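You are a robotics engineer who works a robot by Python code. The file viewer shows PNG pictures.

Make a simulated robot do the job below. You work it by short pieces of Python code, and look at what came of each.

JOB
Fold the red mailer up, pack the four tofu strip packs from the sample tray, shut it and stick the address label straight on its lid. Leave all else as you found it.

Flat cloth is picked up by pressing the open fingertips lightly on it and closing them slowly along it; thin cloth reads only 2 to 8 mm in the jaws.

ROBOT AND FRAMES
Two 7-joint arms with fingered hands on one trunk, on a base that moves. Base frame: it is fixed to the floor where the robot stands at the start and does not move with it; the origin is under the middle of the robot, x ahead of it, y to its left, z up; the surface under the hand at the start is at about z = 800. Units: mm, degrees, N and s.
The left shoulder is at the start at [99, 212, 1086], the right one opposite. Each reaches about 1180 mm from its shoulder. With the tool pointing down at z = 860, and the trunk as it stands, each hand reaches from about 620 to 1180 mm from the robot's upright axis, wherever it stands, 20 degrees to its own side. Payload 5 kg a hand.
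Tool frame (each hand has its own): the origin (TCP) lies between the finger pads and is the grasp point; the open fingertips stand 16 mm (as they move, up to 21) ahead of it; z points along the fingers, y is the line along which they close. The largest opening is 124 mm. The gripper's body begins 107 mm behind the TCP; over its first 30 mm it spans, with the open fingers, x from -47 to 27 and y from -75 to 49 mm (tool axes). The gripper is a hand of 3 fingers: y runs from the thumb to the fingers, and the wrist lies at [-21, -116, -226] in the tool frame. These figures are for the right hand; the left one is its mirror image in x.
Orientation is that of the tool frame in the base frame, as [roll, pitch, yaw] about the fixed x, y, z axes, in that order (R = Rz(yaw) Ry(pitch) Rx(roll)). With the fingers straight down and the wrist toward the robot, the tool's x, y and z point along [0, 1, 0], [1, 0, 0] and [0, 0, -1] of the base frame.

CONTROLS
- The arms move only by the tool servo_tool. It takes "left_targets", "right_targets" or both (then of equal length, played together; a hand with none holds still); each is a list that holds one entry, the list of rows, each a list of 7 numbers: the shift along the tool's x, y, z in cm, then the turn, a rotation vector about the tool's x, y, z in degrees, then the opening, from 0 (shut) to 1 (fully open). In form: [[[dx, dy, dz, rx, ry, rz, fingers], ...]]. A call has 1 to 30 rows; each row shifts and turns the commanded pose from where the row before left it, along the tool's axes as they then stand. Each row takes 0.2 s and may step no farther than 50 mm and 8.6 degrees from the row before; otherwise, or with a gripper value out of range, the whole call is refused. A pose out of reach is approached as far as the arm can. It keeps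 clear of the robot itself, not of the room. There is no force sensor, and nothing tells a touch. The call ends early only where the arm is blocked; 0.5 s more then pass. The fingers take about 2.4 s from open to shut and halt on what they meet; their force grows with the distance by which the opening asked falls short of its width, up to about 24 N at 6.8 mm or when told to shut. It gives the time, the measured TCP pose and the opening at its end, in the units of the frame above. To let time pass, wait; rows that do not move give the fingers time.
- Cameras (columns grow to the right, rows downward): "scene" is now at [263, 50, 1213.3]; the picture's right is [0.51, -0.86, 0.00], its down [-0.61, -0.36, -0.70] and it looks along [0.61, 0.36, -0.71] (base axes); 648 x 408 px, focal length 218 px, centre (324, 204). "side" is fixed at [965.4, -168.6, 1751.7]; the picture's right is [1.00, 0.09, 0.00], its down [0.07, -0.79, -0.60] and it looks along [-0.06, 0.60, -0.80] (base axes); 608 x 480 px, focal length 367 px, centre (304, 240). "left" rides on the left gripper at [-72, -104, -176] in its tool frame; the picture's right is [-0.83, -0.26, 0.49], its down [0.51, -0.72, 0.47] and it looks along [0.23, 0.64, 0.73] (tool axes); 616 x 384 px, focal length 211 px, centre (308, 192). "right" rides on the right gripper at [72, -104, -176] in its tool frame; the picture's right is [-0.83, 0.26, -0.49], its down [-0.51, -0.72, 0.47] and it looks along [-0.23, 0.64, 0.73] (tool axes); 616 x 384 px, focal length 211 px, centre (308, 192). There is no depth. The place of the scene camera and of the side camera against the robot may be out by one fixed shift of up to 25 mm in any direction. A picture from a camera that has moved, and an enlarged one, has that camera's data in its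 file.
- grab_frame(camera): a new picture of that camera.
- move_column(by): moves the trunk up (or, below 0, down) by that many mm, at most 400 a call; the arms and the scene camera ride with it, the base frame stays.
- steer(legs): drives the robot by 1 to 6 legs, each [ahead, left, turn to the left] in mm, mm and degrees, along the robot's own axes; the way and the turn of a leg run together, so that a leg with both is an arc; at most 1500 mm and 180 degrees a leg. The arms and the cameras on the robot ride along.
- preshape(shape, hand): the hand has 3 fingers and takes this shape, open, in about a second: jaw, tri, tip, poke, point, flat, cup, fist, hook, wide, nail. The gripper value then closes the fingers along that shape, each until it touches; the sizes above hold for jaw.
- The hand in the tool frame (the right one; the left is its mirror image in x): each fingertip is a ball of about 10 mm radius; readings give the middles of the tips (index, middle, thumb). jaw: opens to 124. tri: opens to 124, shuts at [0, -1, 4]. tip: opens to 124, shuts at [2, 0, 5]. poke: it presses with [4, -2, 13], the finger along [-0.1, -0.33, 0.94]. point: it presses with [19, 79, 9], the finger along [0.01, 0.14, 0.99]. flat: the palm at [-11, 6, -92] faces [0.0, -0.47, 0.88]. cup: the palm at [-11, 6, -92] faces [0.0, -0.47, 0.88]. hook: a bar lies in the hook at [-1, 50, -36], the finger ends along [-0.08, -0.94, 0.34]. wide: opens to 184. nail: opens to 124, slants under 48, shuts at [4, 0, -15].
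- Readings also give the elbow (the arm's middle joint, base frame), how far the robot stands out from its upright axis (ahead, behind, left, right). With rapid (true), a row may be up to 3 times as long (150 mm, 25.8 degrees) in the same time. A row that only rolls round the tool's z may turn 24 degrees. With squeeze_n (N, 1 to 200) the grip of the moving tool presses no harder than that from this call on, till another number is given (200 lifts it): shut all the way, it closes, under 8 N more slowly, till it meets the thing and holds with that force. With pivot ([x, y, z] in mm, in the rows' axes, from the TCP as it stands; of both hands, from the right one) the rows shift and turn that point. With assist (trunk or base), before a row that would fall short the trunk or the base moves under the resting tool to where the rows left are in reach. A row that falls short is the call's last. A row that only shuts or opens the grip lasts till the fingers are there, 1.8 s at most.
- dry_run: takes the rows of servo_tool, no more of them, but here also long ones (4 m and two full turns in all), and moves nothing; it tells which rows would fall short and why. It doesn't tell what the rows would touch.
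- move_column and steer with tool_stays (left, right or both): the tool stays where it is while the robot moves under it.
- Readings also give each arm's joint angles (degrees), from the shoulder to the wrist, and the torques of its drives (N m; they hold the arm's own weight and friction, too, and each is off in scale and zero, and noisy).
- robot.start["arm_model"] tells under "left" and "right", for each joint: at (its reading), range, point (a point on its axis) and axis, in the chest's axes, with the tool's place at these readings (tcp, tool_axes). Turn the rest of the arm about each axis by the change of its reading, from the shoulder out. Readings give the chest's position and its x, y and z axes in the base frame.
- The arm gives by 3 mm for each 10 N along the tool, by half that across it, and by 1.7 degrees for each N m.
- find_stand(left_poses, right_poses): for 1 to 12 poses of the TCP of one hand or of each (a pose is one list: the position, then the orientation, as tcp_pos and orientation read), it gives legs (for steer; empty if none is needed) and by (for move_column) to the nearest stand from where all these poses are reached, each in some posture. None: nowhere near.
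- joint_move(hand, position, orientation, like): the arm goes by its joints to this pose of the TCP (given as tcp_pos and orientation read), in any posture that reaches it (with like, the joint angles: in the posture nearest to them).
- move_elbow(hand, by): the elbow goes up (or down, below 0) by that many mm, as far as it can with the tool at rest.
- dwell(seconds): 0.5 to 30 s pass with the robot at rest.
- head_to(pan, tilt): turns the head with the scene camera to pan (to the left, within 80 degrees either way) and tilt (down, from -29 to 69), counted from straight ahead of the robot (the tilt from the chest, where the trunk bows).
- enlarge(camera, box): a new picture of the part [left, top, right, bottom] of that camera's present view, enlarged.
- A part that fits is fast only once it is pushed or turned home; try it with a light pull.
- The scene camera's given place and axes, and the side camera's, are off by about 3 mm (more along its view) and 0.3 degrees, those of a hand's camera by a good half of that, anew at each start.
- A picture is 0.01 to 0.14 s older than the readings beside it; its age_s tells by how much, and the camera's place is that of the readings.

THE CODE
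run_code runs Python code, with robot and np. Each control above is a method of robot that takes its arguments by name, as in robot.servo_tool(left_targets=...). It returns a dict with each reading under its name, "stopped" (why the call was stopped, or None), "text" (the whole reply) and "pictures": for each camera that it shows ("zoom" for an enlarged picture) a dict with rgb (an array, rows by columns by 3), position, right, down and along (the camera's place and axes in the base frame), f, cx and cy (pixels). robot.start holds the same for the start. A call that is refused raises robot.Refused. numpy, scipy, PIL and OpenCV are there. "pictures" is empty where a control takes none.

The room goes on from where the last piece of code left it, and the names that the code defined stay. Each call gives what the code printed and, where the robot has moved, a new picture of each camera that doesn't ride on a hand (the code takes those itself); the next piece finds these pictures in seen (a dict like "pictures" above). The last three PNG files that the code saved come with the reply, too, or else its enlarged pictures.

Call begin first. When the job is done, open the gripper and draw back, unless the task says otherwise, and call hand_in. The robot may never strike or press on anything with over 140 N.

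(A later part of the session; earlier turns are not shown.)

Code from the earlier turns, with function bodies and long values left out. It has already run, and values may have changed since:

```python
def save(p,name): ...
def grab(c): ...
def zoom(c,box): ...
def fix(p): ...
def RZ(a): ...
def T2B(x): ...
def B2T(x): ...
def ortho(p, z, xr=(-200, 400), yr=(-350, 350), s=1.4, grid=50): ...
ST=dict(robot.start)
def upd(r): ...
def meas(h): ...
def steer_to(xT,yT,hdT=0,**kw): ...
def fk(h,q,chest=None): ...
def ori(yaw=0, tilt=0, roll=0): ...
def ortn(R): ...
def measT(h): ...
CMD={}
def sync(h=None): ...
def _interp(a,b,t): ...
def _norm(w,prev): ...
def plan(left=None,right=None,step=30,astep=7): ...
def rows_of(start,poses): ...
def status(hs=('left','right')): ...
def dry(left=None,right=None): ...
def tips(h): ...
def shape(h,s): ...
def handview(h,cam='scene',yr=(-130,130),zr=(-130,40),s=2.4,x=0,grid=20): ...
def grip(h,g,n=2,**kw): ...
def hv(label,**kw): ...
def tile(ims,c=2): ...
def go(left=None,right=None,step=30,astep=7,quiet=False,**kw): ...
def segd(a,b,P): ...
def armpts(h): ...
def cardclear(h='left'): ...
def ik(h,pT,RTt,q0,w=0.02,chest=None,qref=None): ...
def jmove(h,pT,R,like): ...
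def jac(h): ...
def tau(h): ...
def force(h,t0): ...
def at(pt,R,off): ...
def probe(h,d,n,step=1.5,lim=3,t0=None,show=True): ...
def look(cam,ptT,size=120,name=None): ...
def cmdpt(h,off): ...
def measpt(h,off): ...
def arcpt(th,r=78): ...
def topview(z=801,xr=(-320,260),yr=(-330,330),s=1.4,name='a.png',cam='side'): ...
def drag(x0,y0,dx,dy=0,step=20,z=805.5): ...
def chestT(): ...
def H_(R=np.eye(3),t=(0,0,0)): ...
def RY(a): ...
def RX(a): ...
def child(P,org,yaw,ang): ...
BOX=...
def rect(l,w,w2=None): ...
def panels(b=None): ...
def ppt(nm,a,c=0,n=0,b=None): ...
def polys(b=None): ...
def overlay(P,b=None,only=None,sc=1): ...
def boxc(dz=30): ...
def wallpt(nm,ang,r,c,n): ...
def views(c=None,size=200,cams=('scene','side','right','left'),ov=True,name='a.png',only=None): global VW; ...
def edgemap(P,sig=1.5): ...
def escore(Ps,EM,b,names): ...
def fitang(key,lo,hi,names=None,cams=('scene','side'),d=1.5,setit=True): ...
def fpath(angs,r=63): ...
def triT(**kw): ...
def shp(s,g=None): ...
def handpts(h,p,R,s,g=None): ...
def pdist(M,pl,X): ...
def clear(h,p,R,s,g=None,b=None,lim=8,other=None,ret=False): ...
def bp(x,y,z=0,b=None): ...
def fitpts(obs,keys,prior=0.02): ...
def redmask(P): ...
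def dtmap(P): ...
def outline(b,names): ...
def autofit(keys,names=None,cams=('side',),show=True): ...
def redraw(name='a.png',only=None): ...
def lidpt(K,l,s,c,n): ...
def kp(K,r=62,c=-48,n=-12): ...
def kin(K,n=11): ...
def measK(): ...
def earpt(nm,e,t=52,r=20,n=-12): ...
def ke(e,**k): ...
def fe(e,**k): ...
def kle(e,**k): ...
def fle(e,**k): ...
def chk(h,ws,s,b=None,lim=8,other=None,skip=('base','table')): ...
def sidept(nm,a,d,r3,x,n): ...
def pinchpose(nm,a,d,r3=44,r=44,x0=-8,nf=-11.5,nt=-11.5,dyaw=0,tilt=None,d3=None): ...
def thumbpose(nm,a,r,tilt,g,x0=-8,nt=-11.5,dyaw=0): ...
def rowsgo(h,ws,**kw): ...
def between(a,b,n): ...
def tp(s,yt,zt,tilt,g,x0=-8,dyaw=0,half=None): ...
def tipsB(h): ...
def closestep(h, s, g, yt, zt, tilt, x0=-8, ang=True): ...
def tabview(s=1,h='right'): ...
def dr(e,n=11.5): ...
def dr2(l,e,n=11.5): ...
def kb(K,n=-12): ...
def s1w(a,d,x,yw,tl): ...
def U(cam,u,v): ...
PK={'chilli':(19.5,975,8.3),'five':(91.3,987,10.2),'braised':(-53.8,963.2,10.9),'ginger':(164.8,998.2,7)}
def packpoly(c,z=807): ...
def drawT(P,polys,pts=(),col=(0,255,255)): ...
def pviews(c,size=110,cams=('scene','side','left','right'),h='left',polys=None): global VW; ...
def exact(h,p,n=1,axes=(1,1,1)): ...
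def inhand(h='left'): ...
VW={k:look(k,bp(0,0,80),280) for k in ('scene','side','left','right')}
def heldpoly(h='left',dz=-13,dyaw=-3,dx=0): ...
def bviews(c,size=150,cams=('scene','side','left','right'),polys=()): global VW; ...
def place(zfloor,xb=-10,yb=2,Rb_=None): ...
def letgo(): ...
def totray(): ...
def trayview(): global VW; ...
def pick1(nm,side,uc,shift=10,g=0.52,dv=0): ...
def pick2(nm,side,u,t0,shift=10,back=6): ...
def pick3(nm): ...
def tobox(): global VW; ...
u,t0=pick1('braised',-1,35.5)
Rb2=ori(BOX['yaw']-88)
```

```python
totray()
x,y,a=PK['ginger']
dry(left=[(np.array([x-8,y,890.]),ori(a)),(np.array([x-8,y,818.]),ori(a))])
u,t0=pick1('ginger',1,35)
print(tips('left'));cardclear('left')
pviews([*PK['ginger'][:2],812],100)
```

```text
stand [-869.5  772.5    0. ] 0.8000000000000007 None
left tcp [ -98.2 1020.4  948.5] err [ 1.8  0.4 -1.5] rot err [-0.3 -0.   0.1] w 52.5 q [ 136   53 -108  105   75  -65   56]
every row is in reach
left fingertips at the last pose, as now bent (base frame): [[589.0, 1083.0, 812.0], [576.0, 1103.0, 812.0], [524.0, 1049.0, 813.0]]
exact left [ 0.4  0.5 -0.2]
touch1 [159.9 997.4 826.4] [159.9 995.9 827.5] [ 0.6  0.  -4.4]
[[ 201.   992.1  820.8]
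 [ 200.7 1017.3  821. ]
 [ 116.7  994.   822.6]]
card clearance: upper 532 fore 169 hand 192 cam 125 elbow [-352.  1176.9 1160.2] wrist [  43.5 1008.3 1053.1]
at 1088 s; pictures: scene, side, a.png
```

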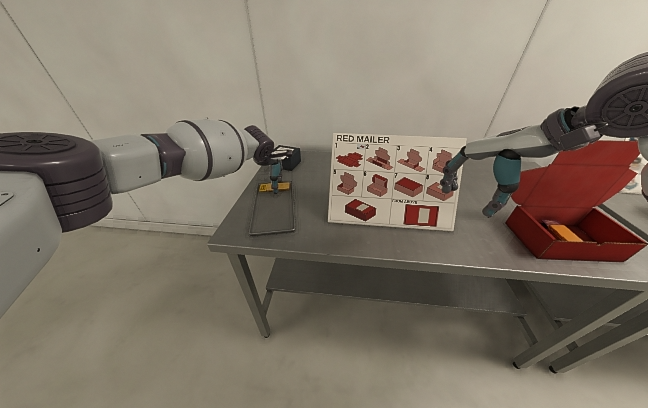

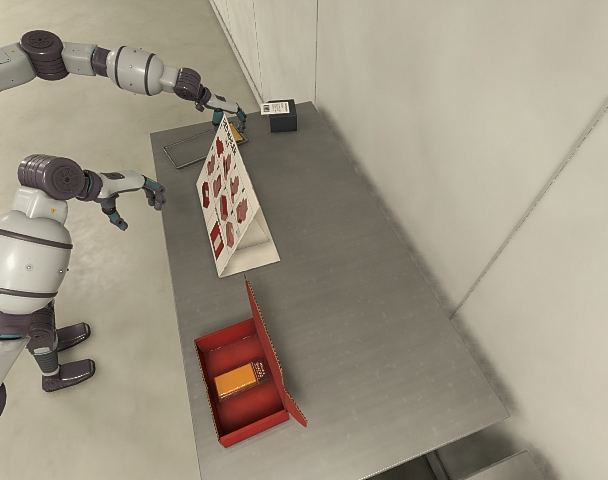

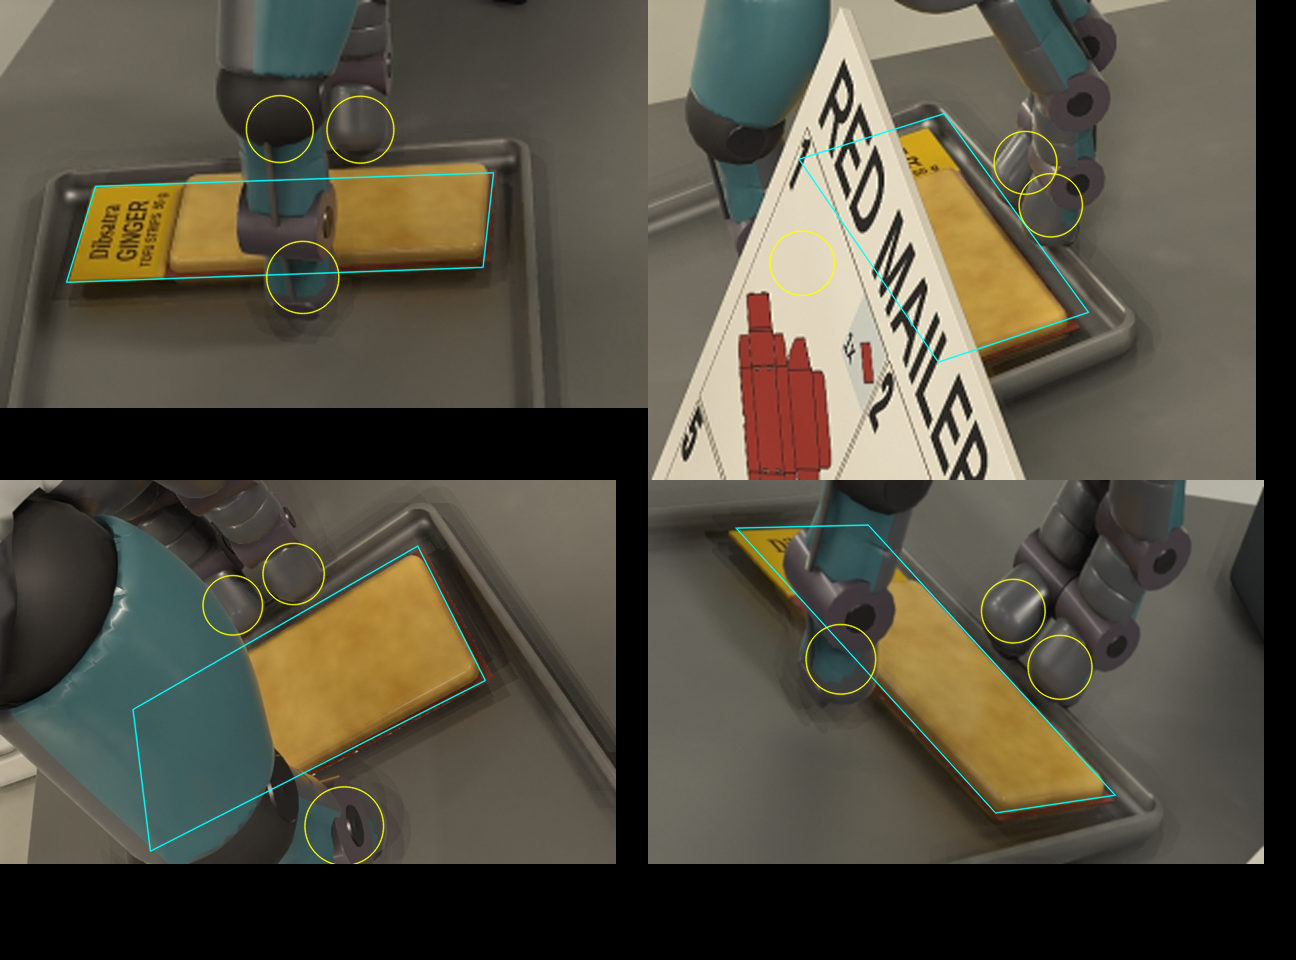

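```python
go(left=[(CMD['left'][0]+[0,0,1.0],)],quiet=True)
for i in range(5):
    go(left=[(CMD['left'][0]-u*3.5,)],quiet=True)
    F=force('left',t0)
    if F[2]>-2: probe('left',[0,0,-1],3,1.2,2.5,t0,show=False)
    print(measT('left')[0],CMD['left'][0],force('left',t0))
    go(left=[(CMD['left'][0]+[0,0,1.0],)],quiet=True)
x,y,a=PK['ginger'];PK['ginger']=(x-16*u[0],y-16*u[1],a)
pviews([*PK['ginger'][:2],812],100)
```

```text
[155.9 994.9 826.1] [156.4 995.6 826.1] [ 0.8  0.2 -3. ]
[152.4 996.3 822.7] [152.9 995.3 823.5] [ 0.5  0.4 -0.8]
[148.8 995.3 821.4] [149.4 995.1 820.9] [ 0.6  0.  -2.8]
[146.3 995.  821. ] [146.  994.8 820.7] [ 0.7 -0.3 -2.8]
[142.4 995.4 820.4] [142.5 994.5 821.7] [ 1.1 -0.2 -2.1]
at 1099 s; pictures: scene, side, a.png
```

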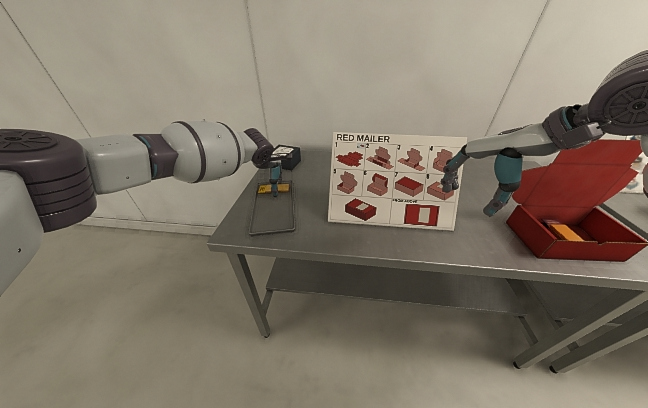

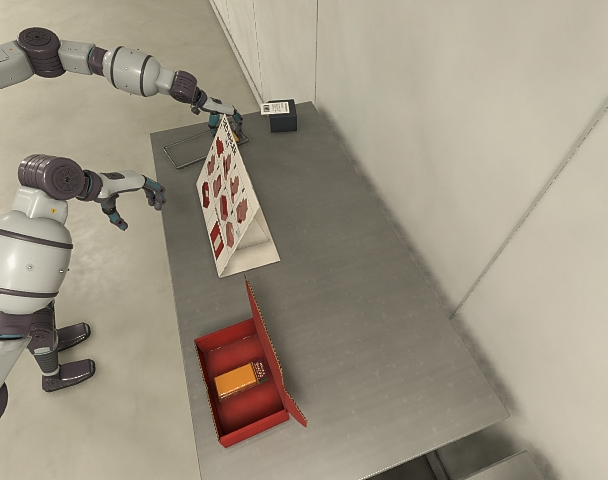

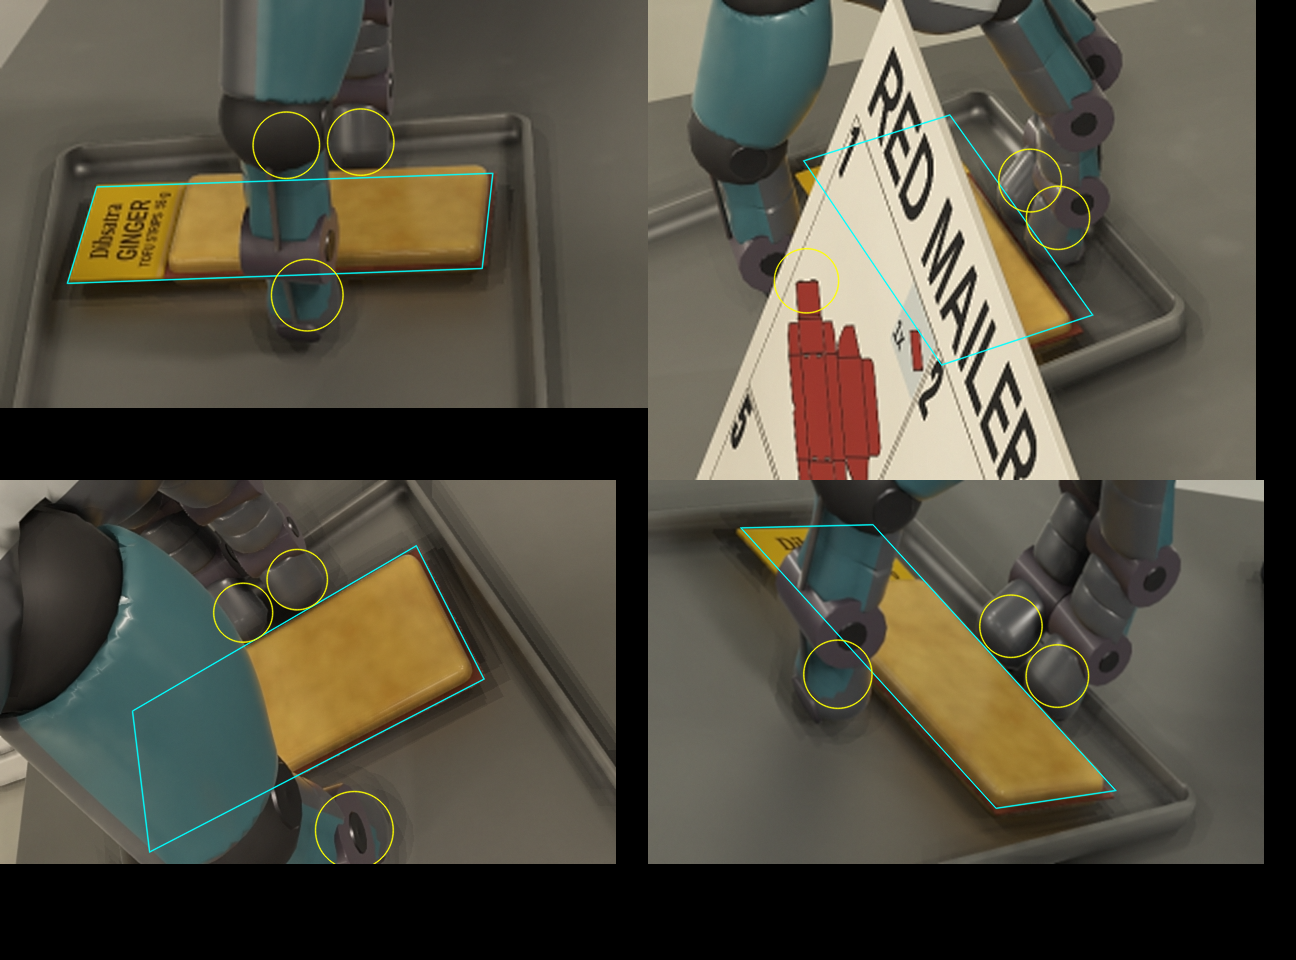

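```python
go(left=[(CMD['left'][0]+[0,0,1],),(CMD['left'][0]+u*6+[0,0,1],)],step=3,quiet=True)
probe('left',[0,0,-1],6,1.2,4,t0,show=False);print(measT('left')[0],force('left',t0))
pick3('ginger')
```

```text
[148.8 995.9 820.3] [ 0.2 -0.  -5.7]
left tcp [148.6 995.9 820.4] err [0.2 0.9 0.5] rot err [-0.   0.3  0.2] w 46.1 q [ 120   28 -107   60   70  -46   49]
[[ -8.2  32.1   4.8]
 [ 15.8  31.7   4.1]
 [  0.1 -33.3   3.4]] TCP [148.6 995.9 820.4]
left tcp [148.9 996.  842.1] err [ 0.4  1.  -1.8] rot err [-0.   0.3  0.2] w 46.2 q [ 122   29 -108   61   72  -47   48]
left tcp [148.4 994.9 842.5] err [-0.1 -0.1 -1.4] rot err [-0.   0.3  0.2] w 45.5 q [ 122   29 -107   61   71  -48   48]
at 1108 s; pictures: scene, side, a.png
```

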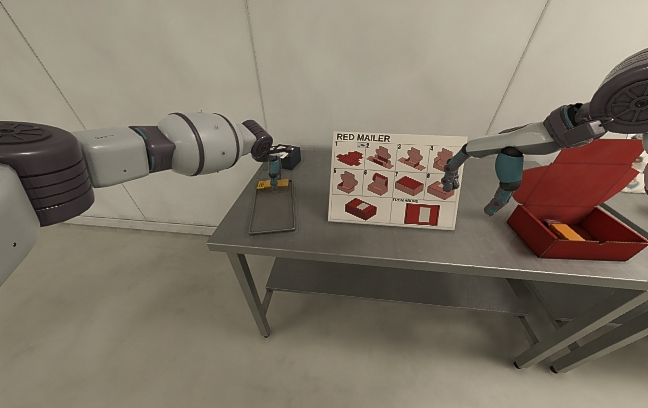

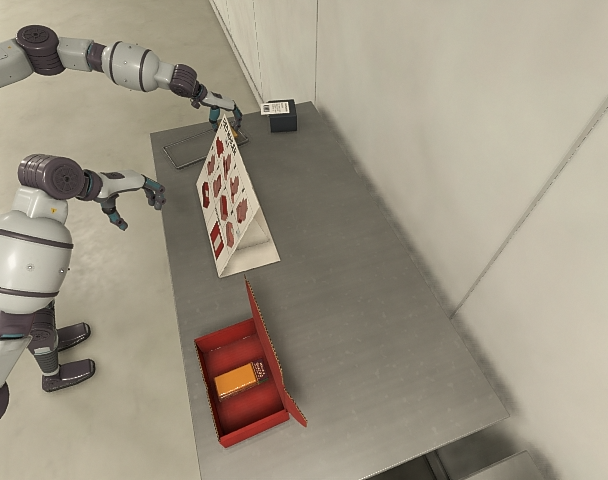

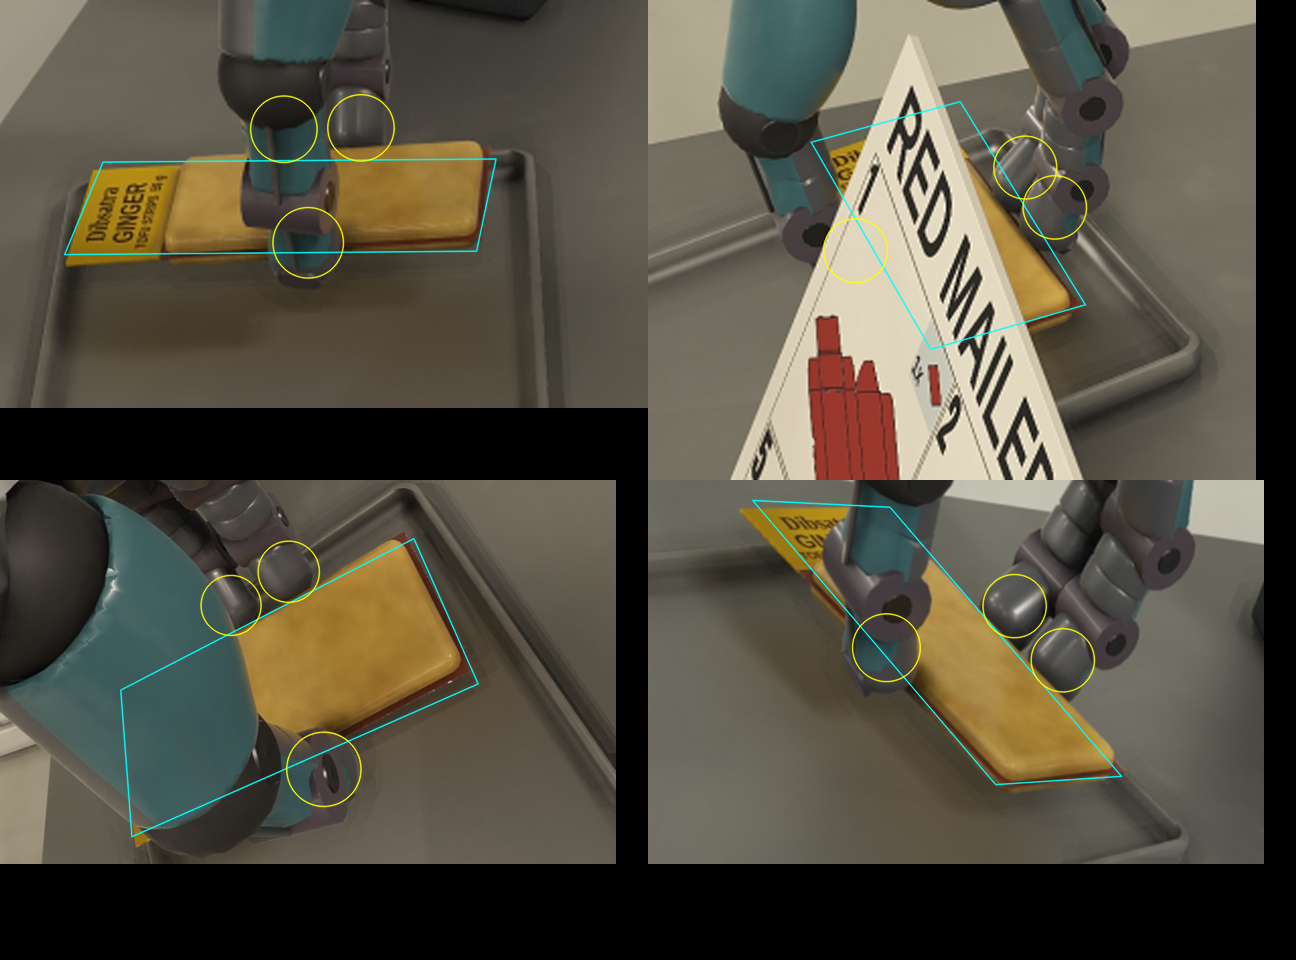

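```python
A=inhand();w0=ST['left_gripper_width']
upd(robot.dwell(seconds=5))
B=inhand();print(w0,ST['left_gripper_width'])
save(tile([A['rgb'],B['rgb'],(np.abs(A['rgb'].astype(int)-B['rgb'])*3).clip(0,255).astype(np.uint8)]),'b.png')
views(np.array([390,1000,860.]),130,cams=('scene','side','left','right'),ov=False)
VL1=dict(VW)
```

```text
45.5 44.7
at 1113 s; pictures: scene, side, b.png, a.png
```

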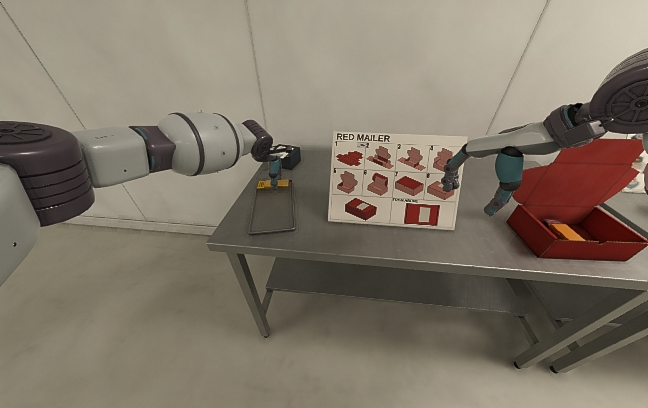

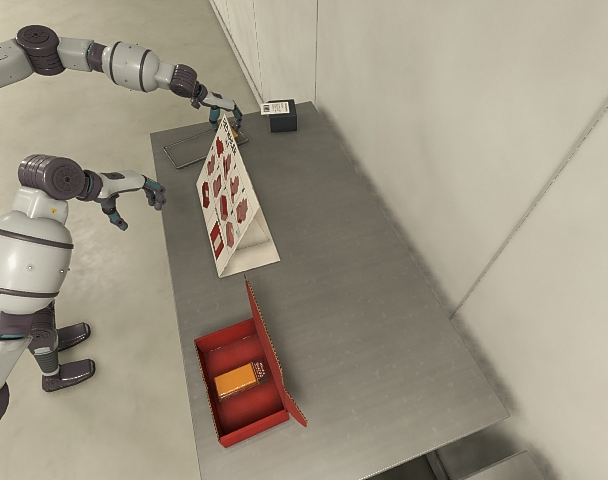

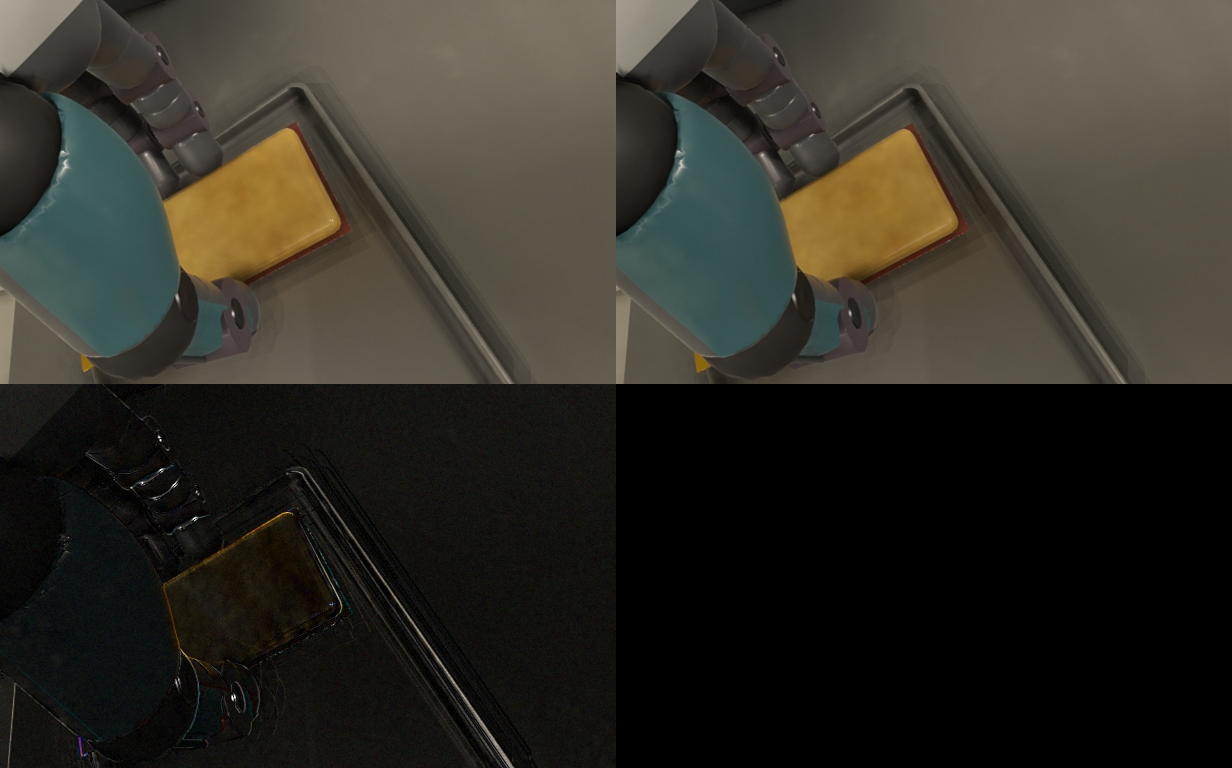

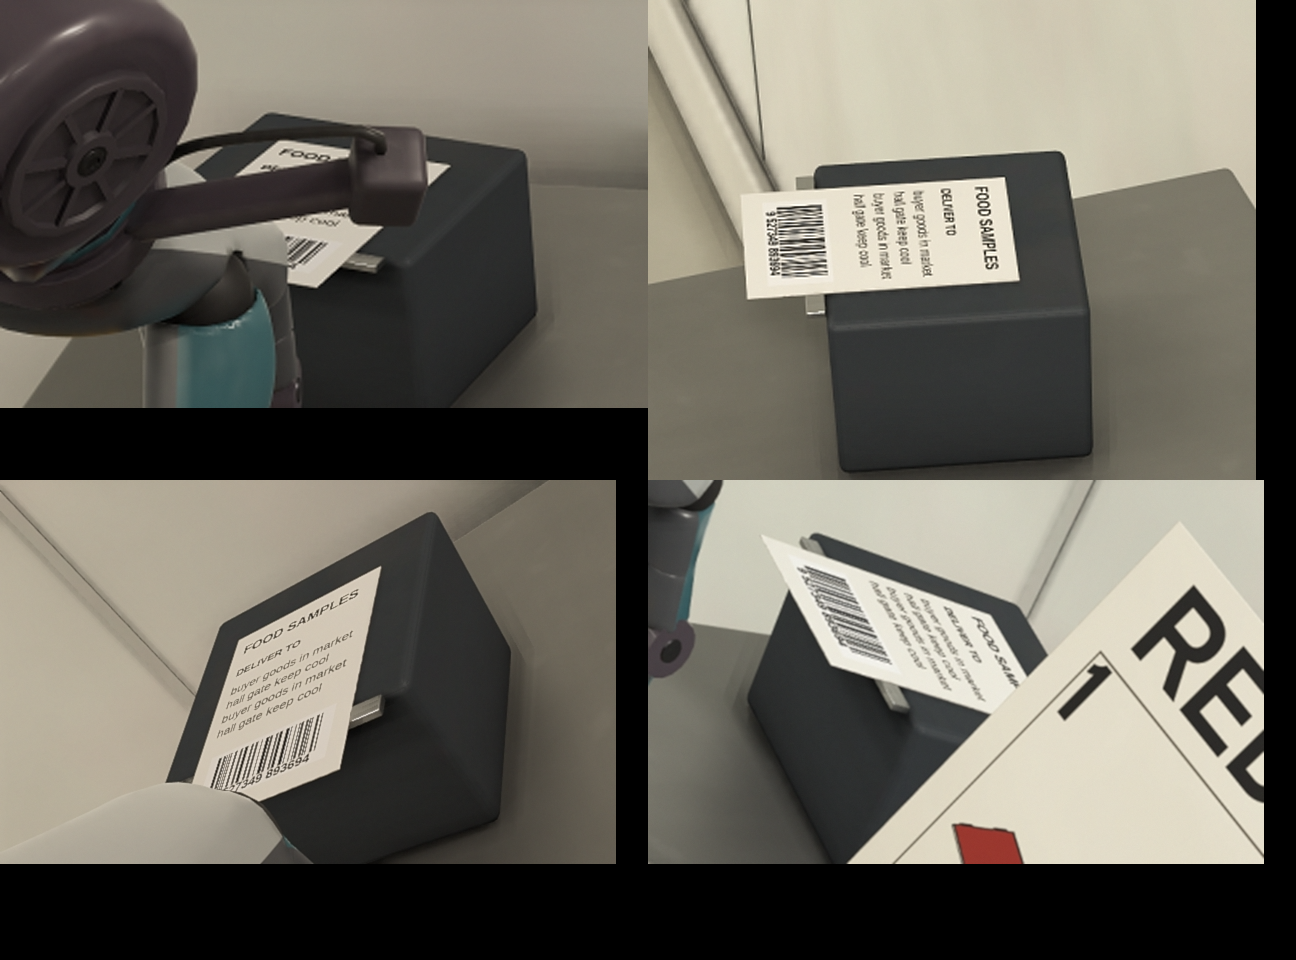

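```python
Rg=ori(8)
go(left=[(np.array([20,975,840.]),Rg),(np.array([20,975,829.]),Rg)],step=12,quiet=True)
t0=tau('left');print('w',ST['left_gripper_width'])
probe('left',[0,0,-1],8,1.5,4,t0,show=False);print(measT('left')[0],force('left',t0))
go(left=[(None,None,0.44),(None,)],quiet=True)
probe('left',[0,0,-1],5,1.0,6,t0,show=False);print(measT('left')[0],force('left',t0))
go(left=[(None,None,0.2),(None,),(None,)],squeeze_n=6)
print(np.array(ST['left_fingertips']),measT('left')[0])
go(left=[(CMD['left'][0]+[0,0,26],)],step=6)
p=CMD['left'][0].copy()
go(left=[(p+[0,0,25],),(p,),(p+[0,15,0],),(p+[0,-15,0],),(p,)],step=30)
A=inhand();w0=ST['left_gripper_width']
upd(robot.dwell(seconds=6))
B=inhand();print(w0,ST['left_gripper_width'])
save(tile([A['rgb'],B['rgb'],(np.abs(A['rgb'].astype(int)-B['rgb'])*3).clip(0,255).astype(np.uint8)]),'b.png')
pviews(measT('left')[0]-[0,0,15],100,polys=[heldpoly(dyaw=-1)])
```

```text
w 44.3
[ 20.9 977.  819.5] [ 0.2 -0.3 -4.3]
[ 19.1 975.9 821. ] [ 1.2  0.9 -7.7]
left tcp [ 19.4 975.9 821. ] err [-0.6  0.9  4.5] rot err [-0.1  0.1  0.1] w 45.1 q [ 125   39 -112   89   56  -55   74]
[[ -7.7  31.2   5.2]
 [ 16.3  30.5   4.5]
 [ -0.1 -35.6   2.8]] [ 19.4 975.9 821. ]
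left tcp [ 20.2 975.7 841.7] err [ 0.2  0.7 -0.8] rot err [-0.   0.2  0.1] w 44.8 q [ 126   39 -111   89   57  -56   73]
left tcp [ 19.  976.9 840.5] err [-1.   1.9 -2. ] rot err [-0.1  0.2  0.1] w 44.3 q [ 126   40 -111   90   57  -56   73]
44.3 44.9
at 1132 s; pictures: scene, side, b.png, a.png
```

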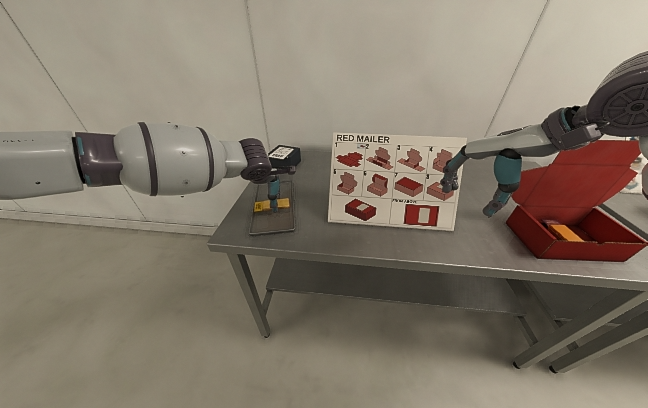

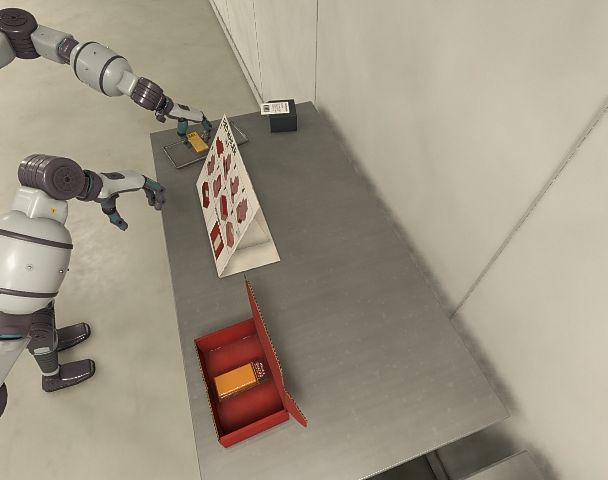

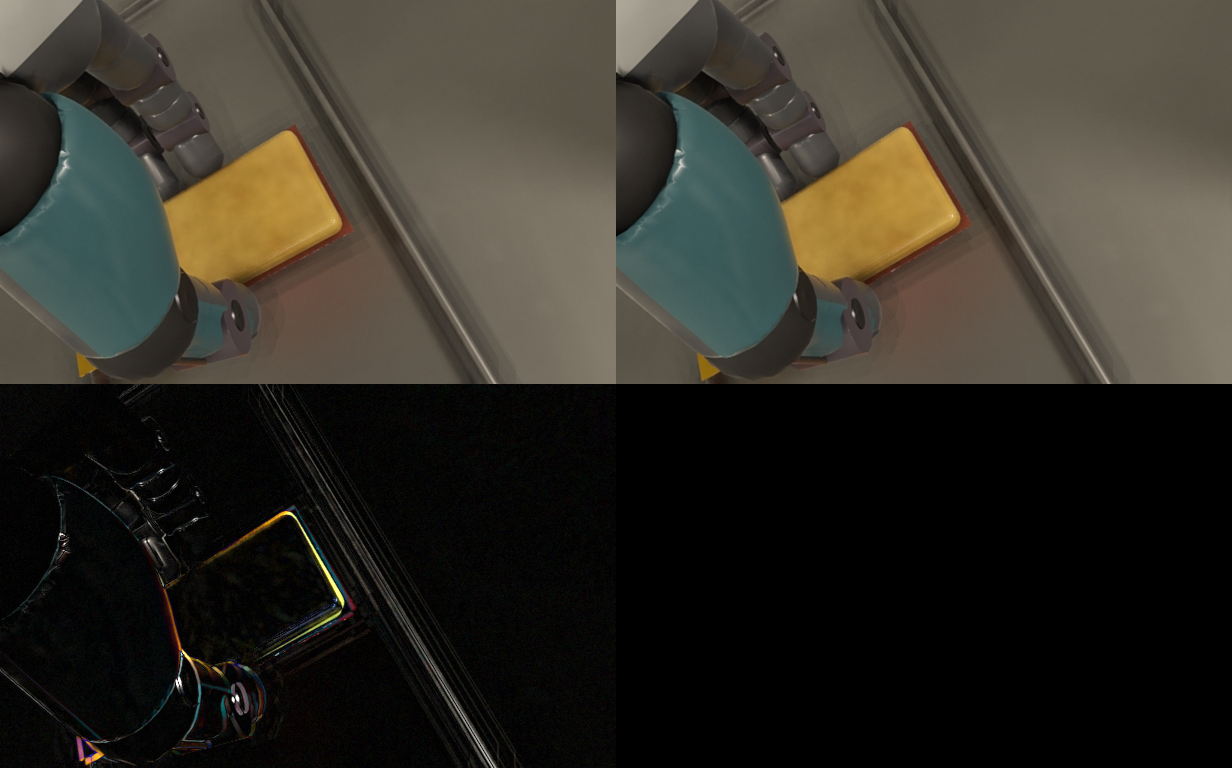

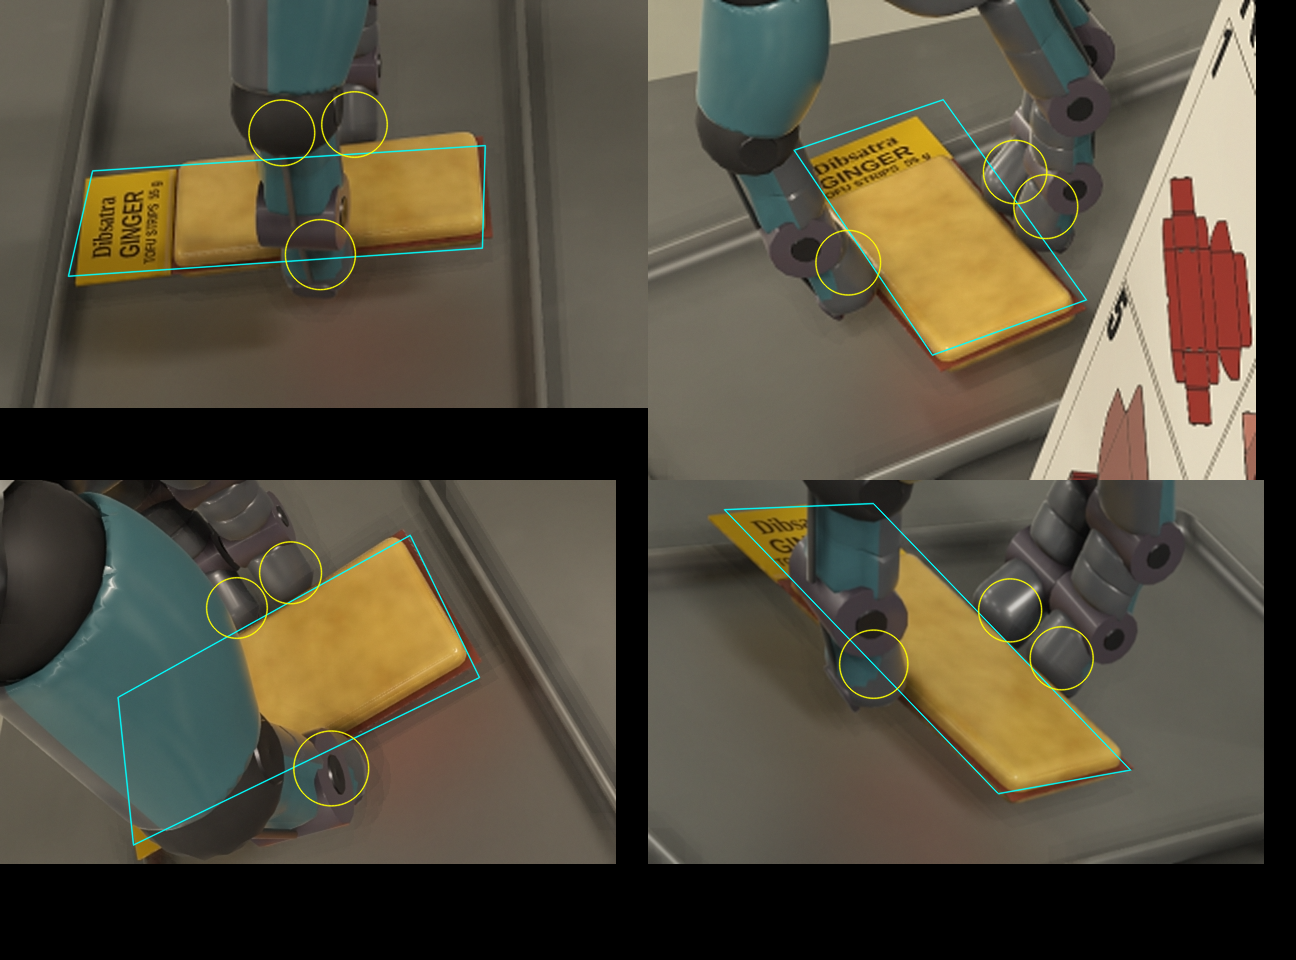

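```python
go(left=[(np.array([20,975,829.]),Rg)],step=6,quiet=True)
t0=tau('left')
probe('left',[0,0,-1],8,1.5,4,t0,show=False);print(measT('left')[0],force('left',t0))
go(left=[(None,None,0.46),(None,)],quiet=True,squeeze_n=200)
go(left=[(CMD['left'][0]+[0,0,5],)],quiet=True)
Rg=ori(11,1.0);v=RZ(11)@np.array([0,1,0.])
go(left=[(CMD['left'][0]+v*7,Rg)],quiet=True)
probe('left',[0,0,-1],8,1.2,4,t0,show=False);print(measT('left')[0],force('left',t0),tips('left')[:,2])
go(left=[(CMD['left'][0]+[0,0,0.7],)],quiet=True)
go(left=[(None,None,0.2),(None,),(None,)],squeeze_n=8)
print(np.array(ST['left_fingertips']),measT('left')[0])
go(left=[(CMD['left'][0]+[0,0,26],)],step=6)
p=CMD['left'][0].copy()
go(left=[(p+[0,0,25],),(p,),(p+[0,15,0],),(p+[0,-15,0],),(p,)],step=30)
A=inhand();ws_=[ST['left_gripper_width']]
for i in range(3):
    upd(robot.dwell(seconds=5));ws_.append(ST['left_gripper_width'])
B=inhand();print(ws_)
save(tile([A['rgb'],B['rgb'],(np.abs(A['rgb'].astype(int)-B['rgb'])*3).clip(0,255).astype(np.uint8)]),'b.png')
pviews(measT('left')[0]-[0,0,15],100,polys=[heldpoly(dyaw=-1,dx=-7)])
```

```text
[ 19.  976.6 818.8] [ 1.1 -0.5 -5.4]
[ 19.7 982.5 820.7] [ 1.6 -0.3 -4.3] [816.6 816.4 815.7]
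left tcp [ 19.3 982.4 820.6] err [ 0.6  0.6 -1.5] rot err [-0.1  0.1 -0.1] w 44.2 q [ 124   40 -111   90   53  -56   78]
[[ -9.   30.    5.4]
 [ 15.4  31.6   4.9]
 [ -0.2 -35.5   4.5]] [ 19.3 982.4 820.6]
left tcp [ 19.1 982.7 846.7] err [ 0.4  0.8 -1.4] rot err [-0.2 -0.  -0.1] w 44.2 q [ 126   40 -111   91   55  -57   77]
left tcp [ 17.9 983.8 845.6] err [-0.8  1.9 -2.5] rot err [-0.2 -0.  -0.1] w 44.2 q [ 126   40 -111   91   55  -57   77]
[44.2, 44.2, 45.1, 44.5]
at 1160 s; pictures: scene, side, b.png, a.png
```

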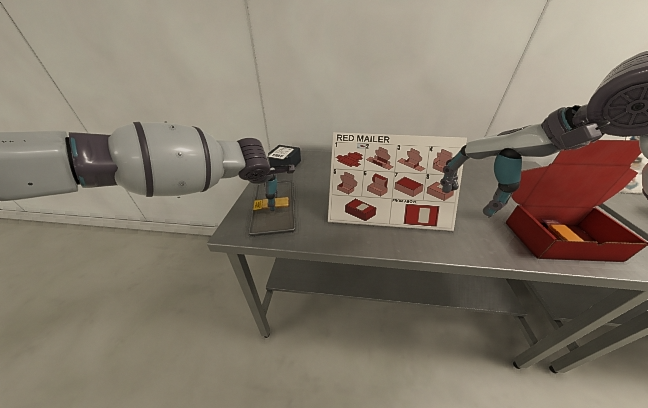

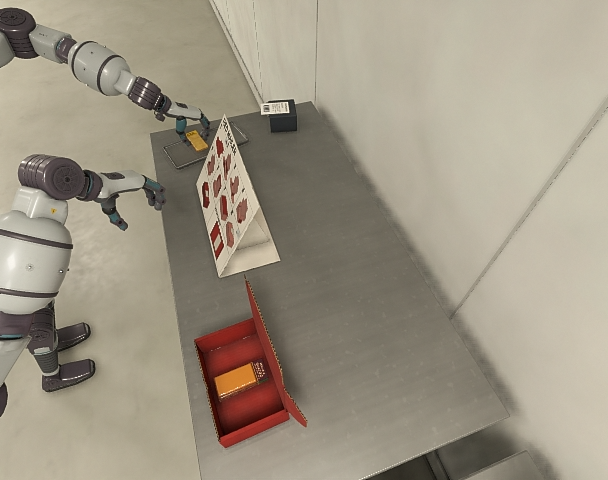

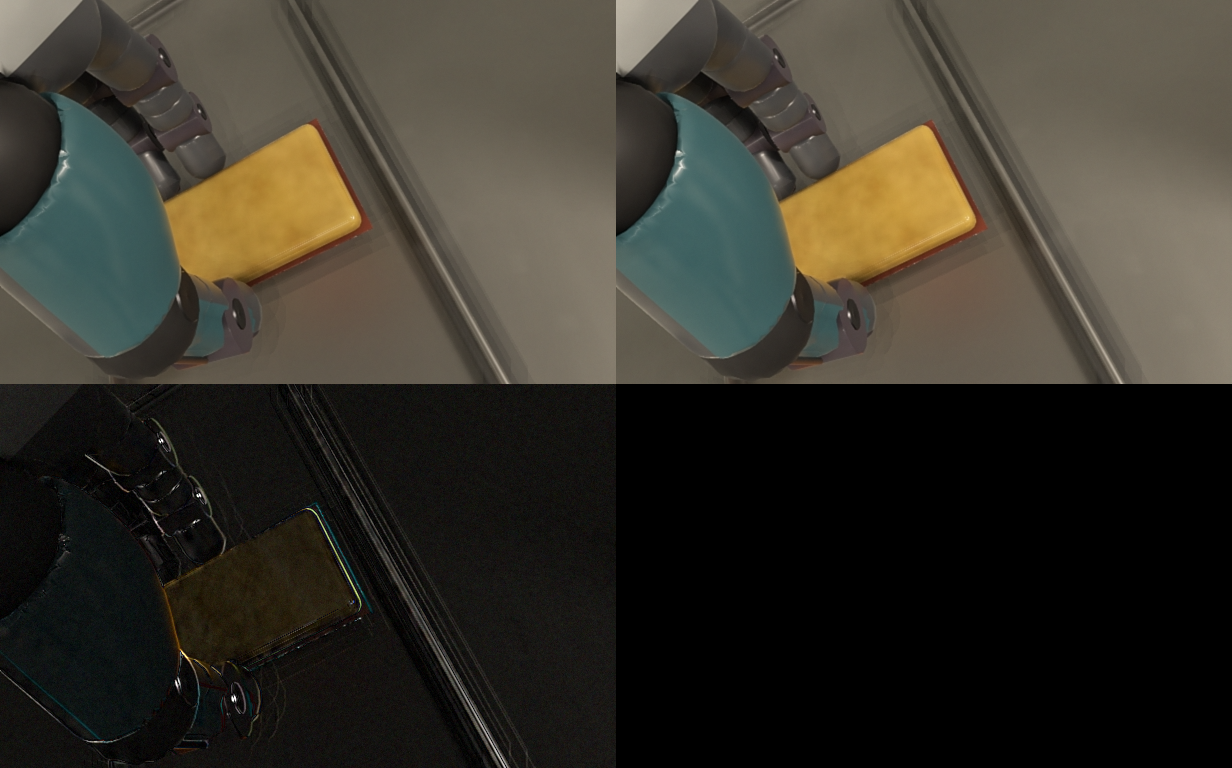

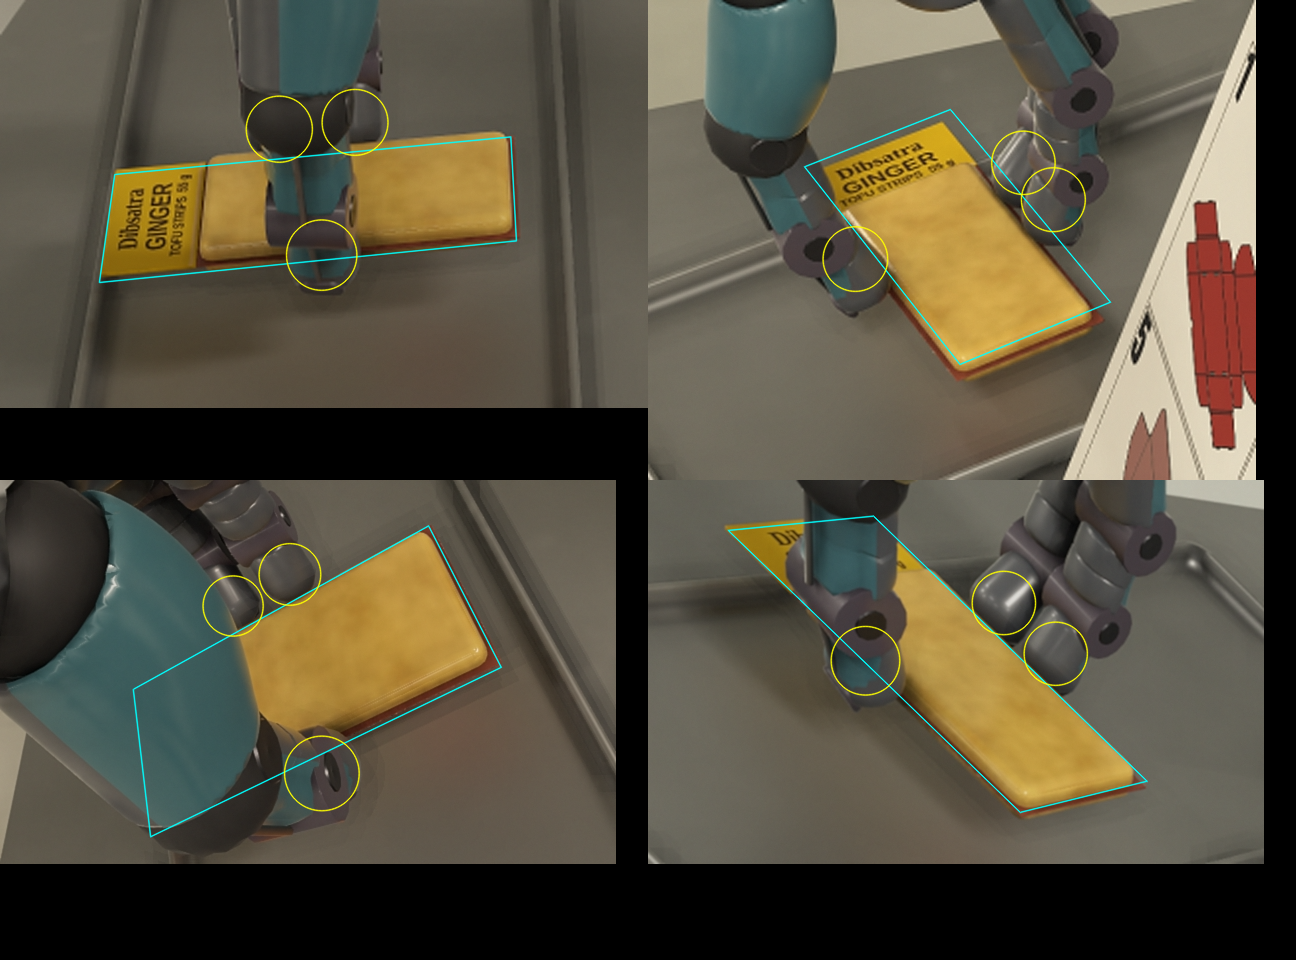

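```python
PK.clear()
tobox()
assert ST['left_gripper_width']>40
Rb2=ori(BOX['yaw']-88.5,1.0)
print(clear('left',bp(-2,2,56),Rb2,'jaw',0.47,lim=25))
go(left=[(bp(-25,2,135),Rb2)],step=15,astep=4)
if place(39,-2,2,Rb2): letgo()
bviews(bp(0,0,30),150)
```

```text
stand [-863.7   69.     0. ] 0.8000000000000007 None
w 44.7
{'x': -122.6, 'y': 46.1, 'yaw': -2.3} inliers 0.42
{'tuck': (15.4, 'wrist')}
left tcp [-146.8   48.1  936.4] err [ 0.7 -1.   0.4] rot err [ 0.2 -0.  -0.2] w 44.2 q [124  35 -96  95 115 -54 -40]
exact left [ 1.3 -0.8  0.4]
touch True [-124.3   47.4  856.5] [-123.1   48.3  855.2]
left tcp [-164.9  136.   952.6] err [-0.9 -1.8  1.6] rot err [ 0.1  0.  -0.2] w 57.9 q [ 131   47 -103  107  104  -46  -16]
at 1186 s; pictures: scene, side, a.png
```

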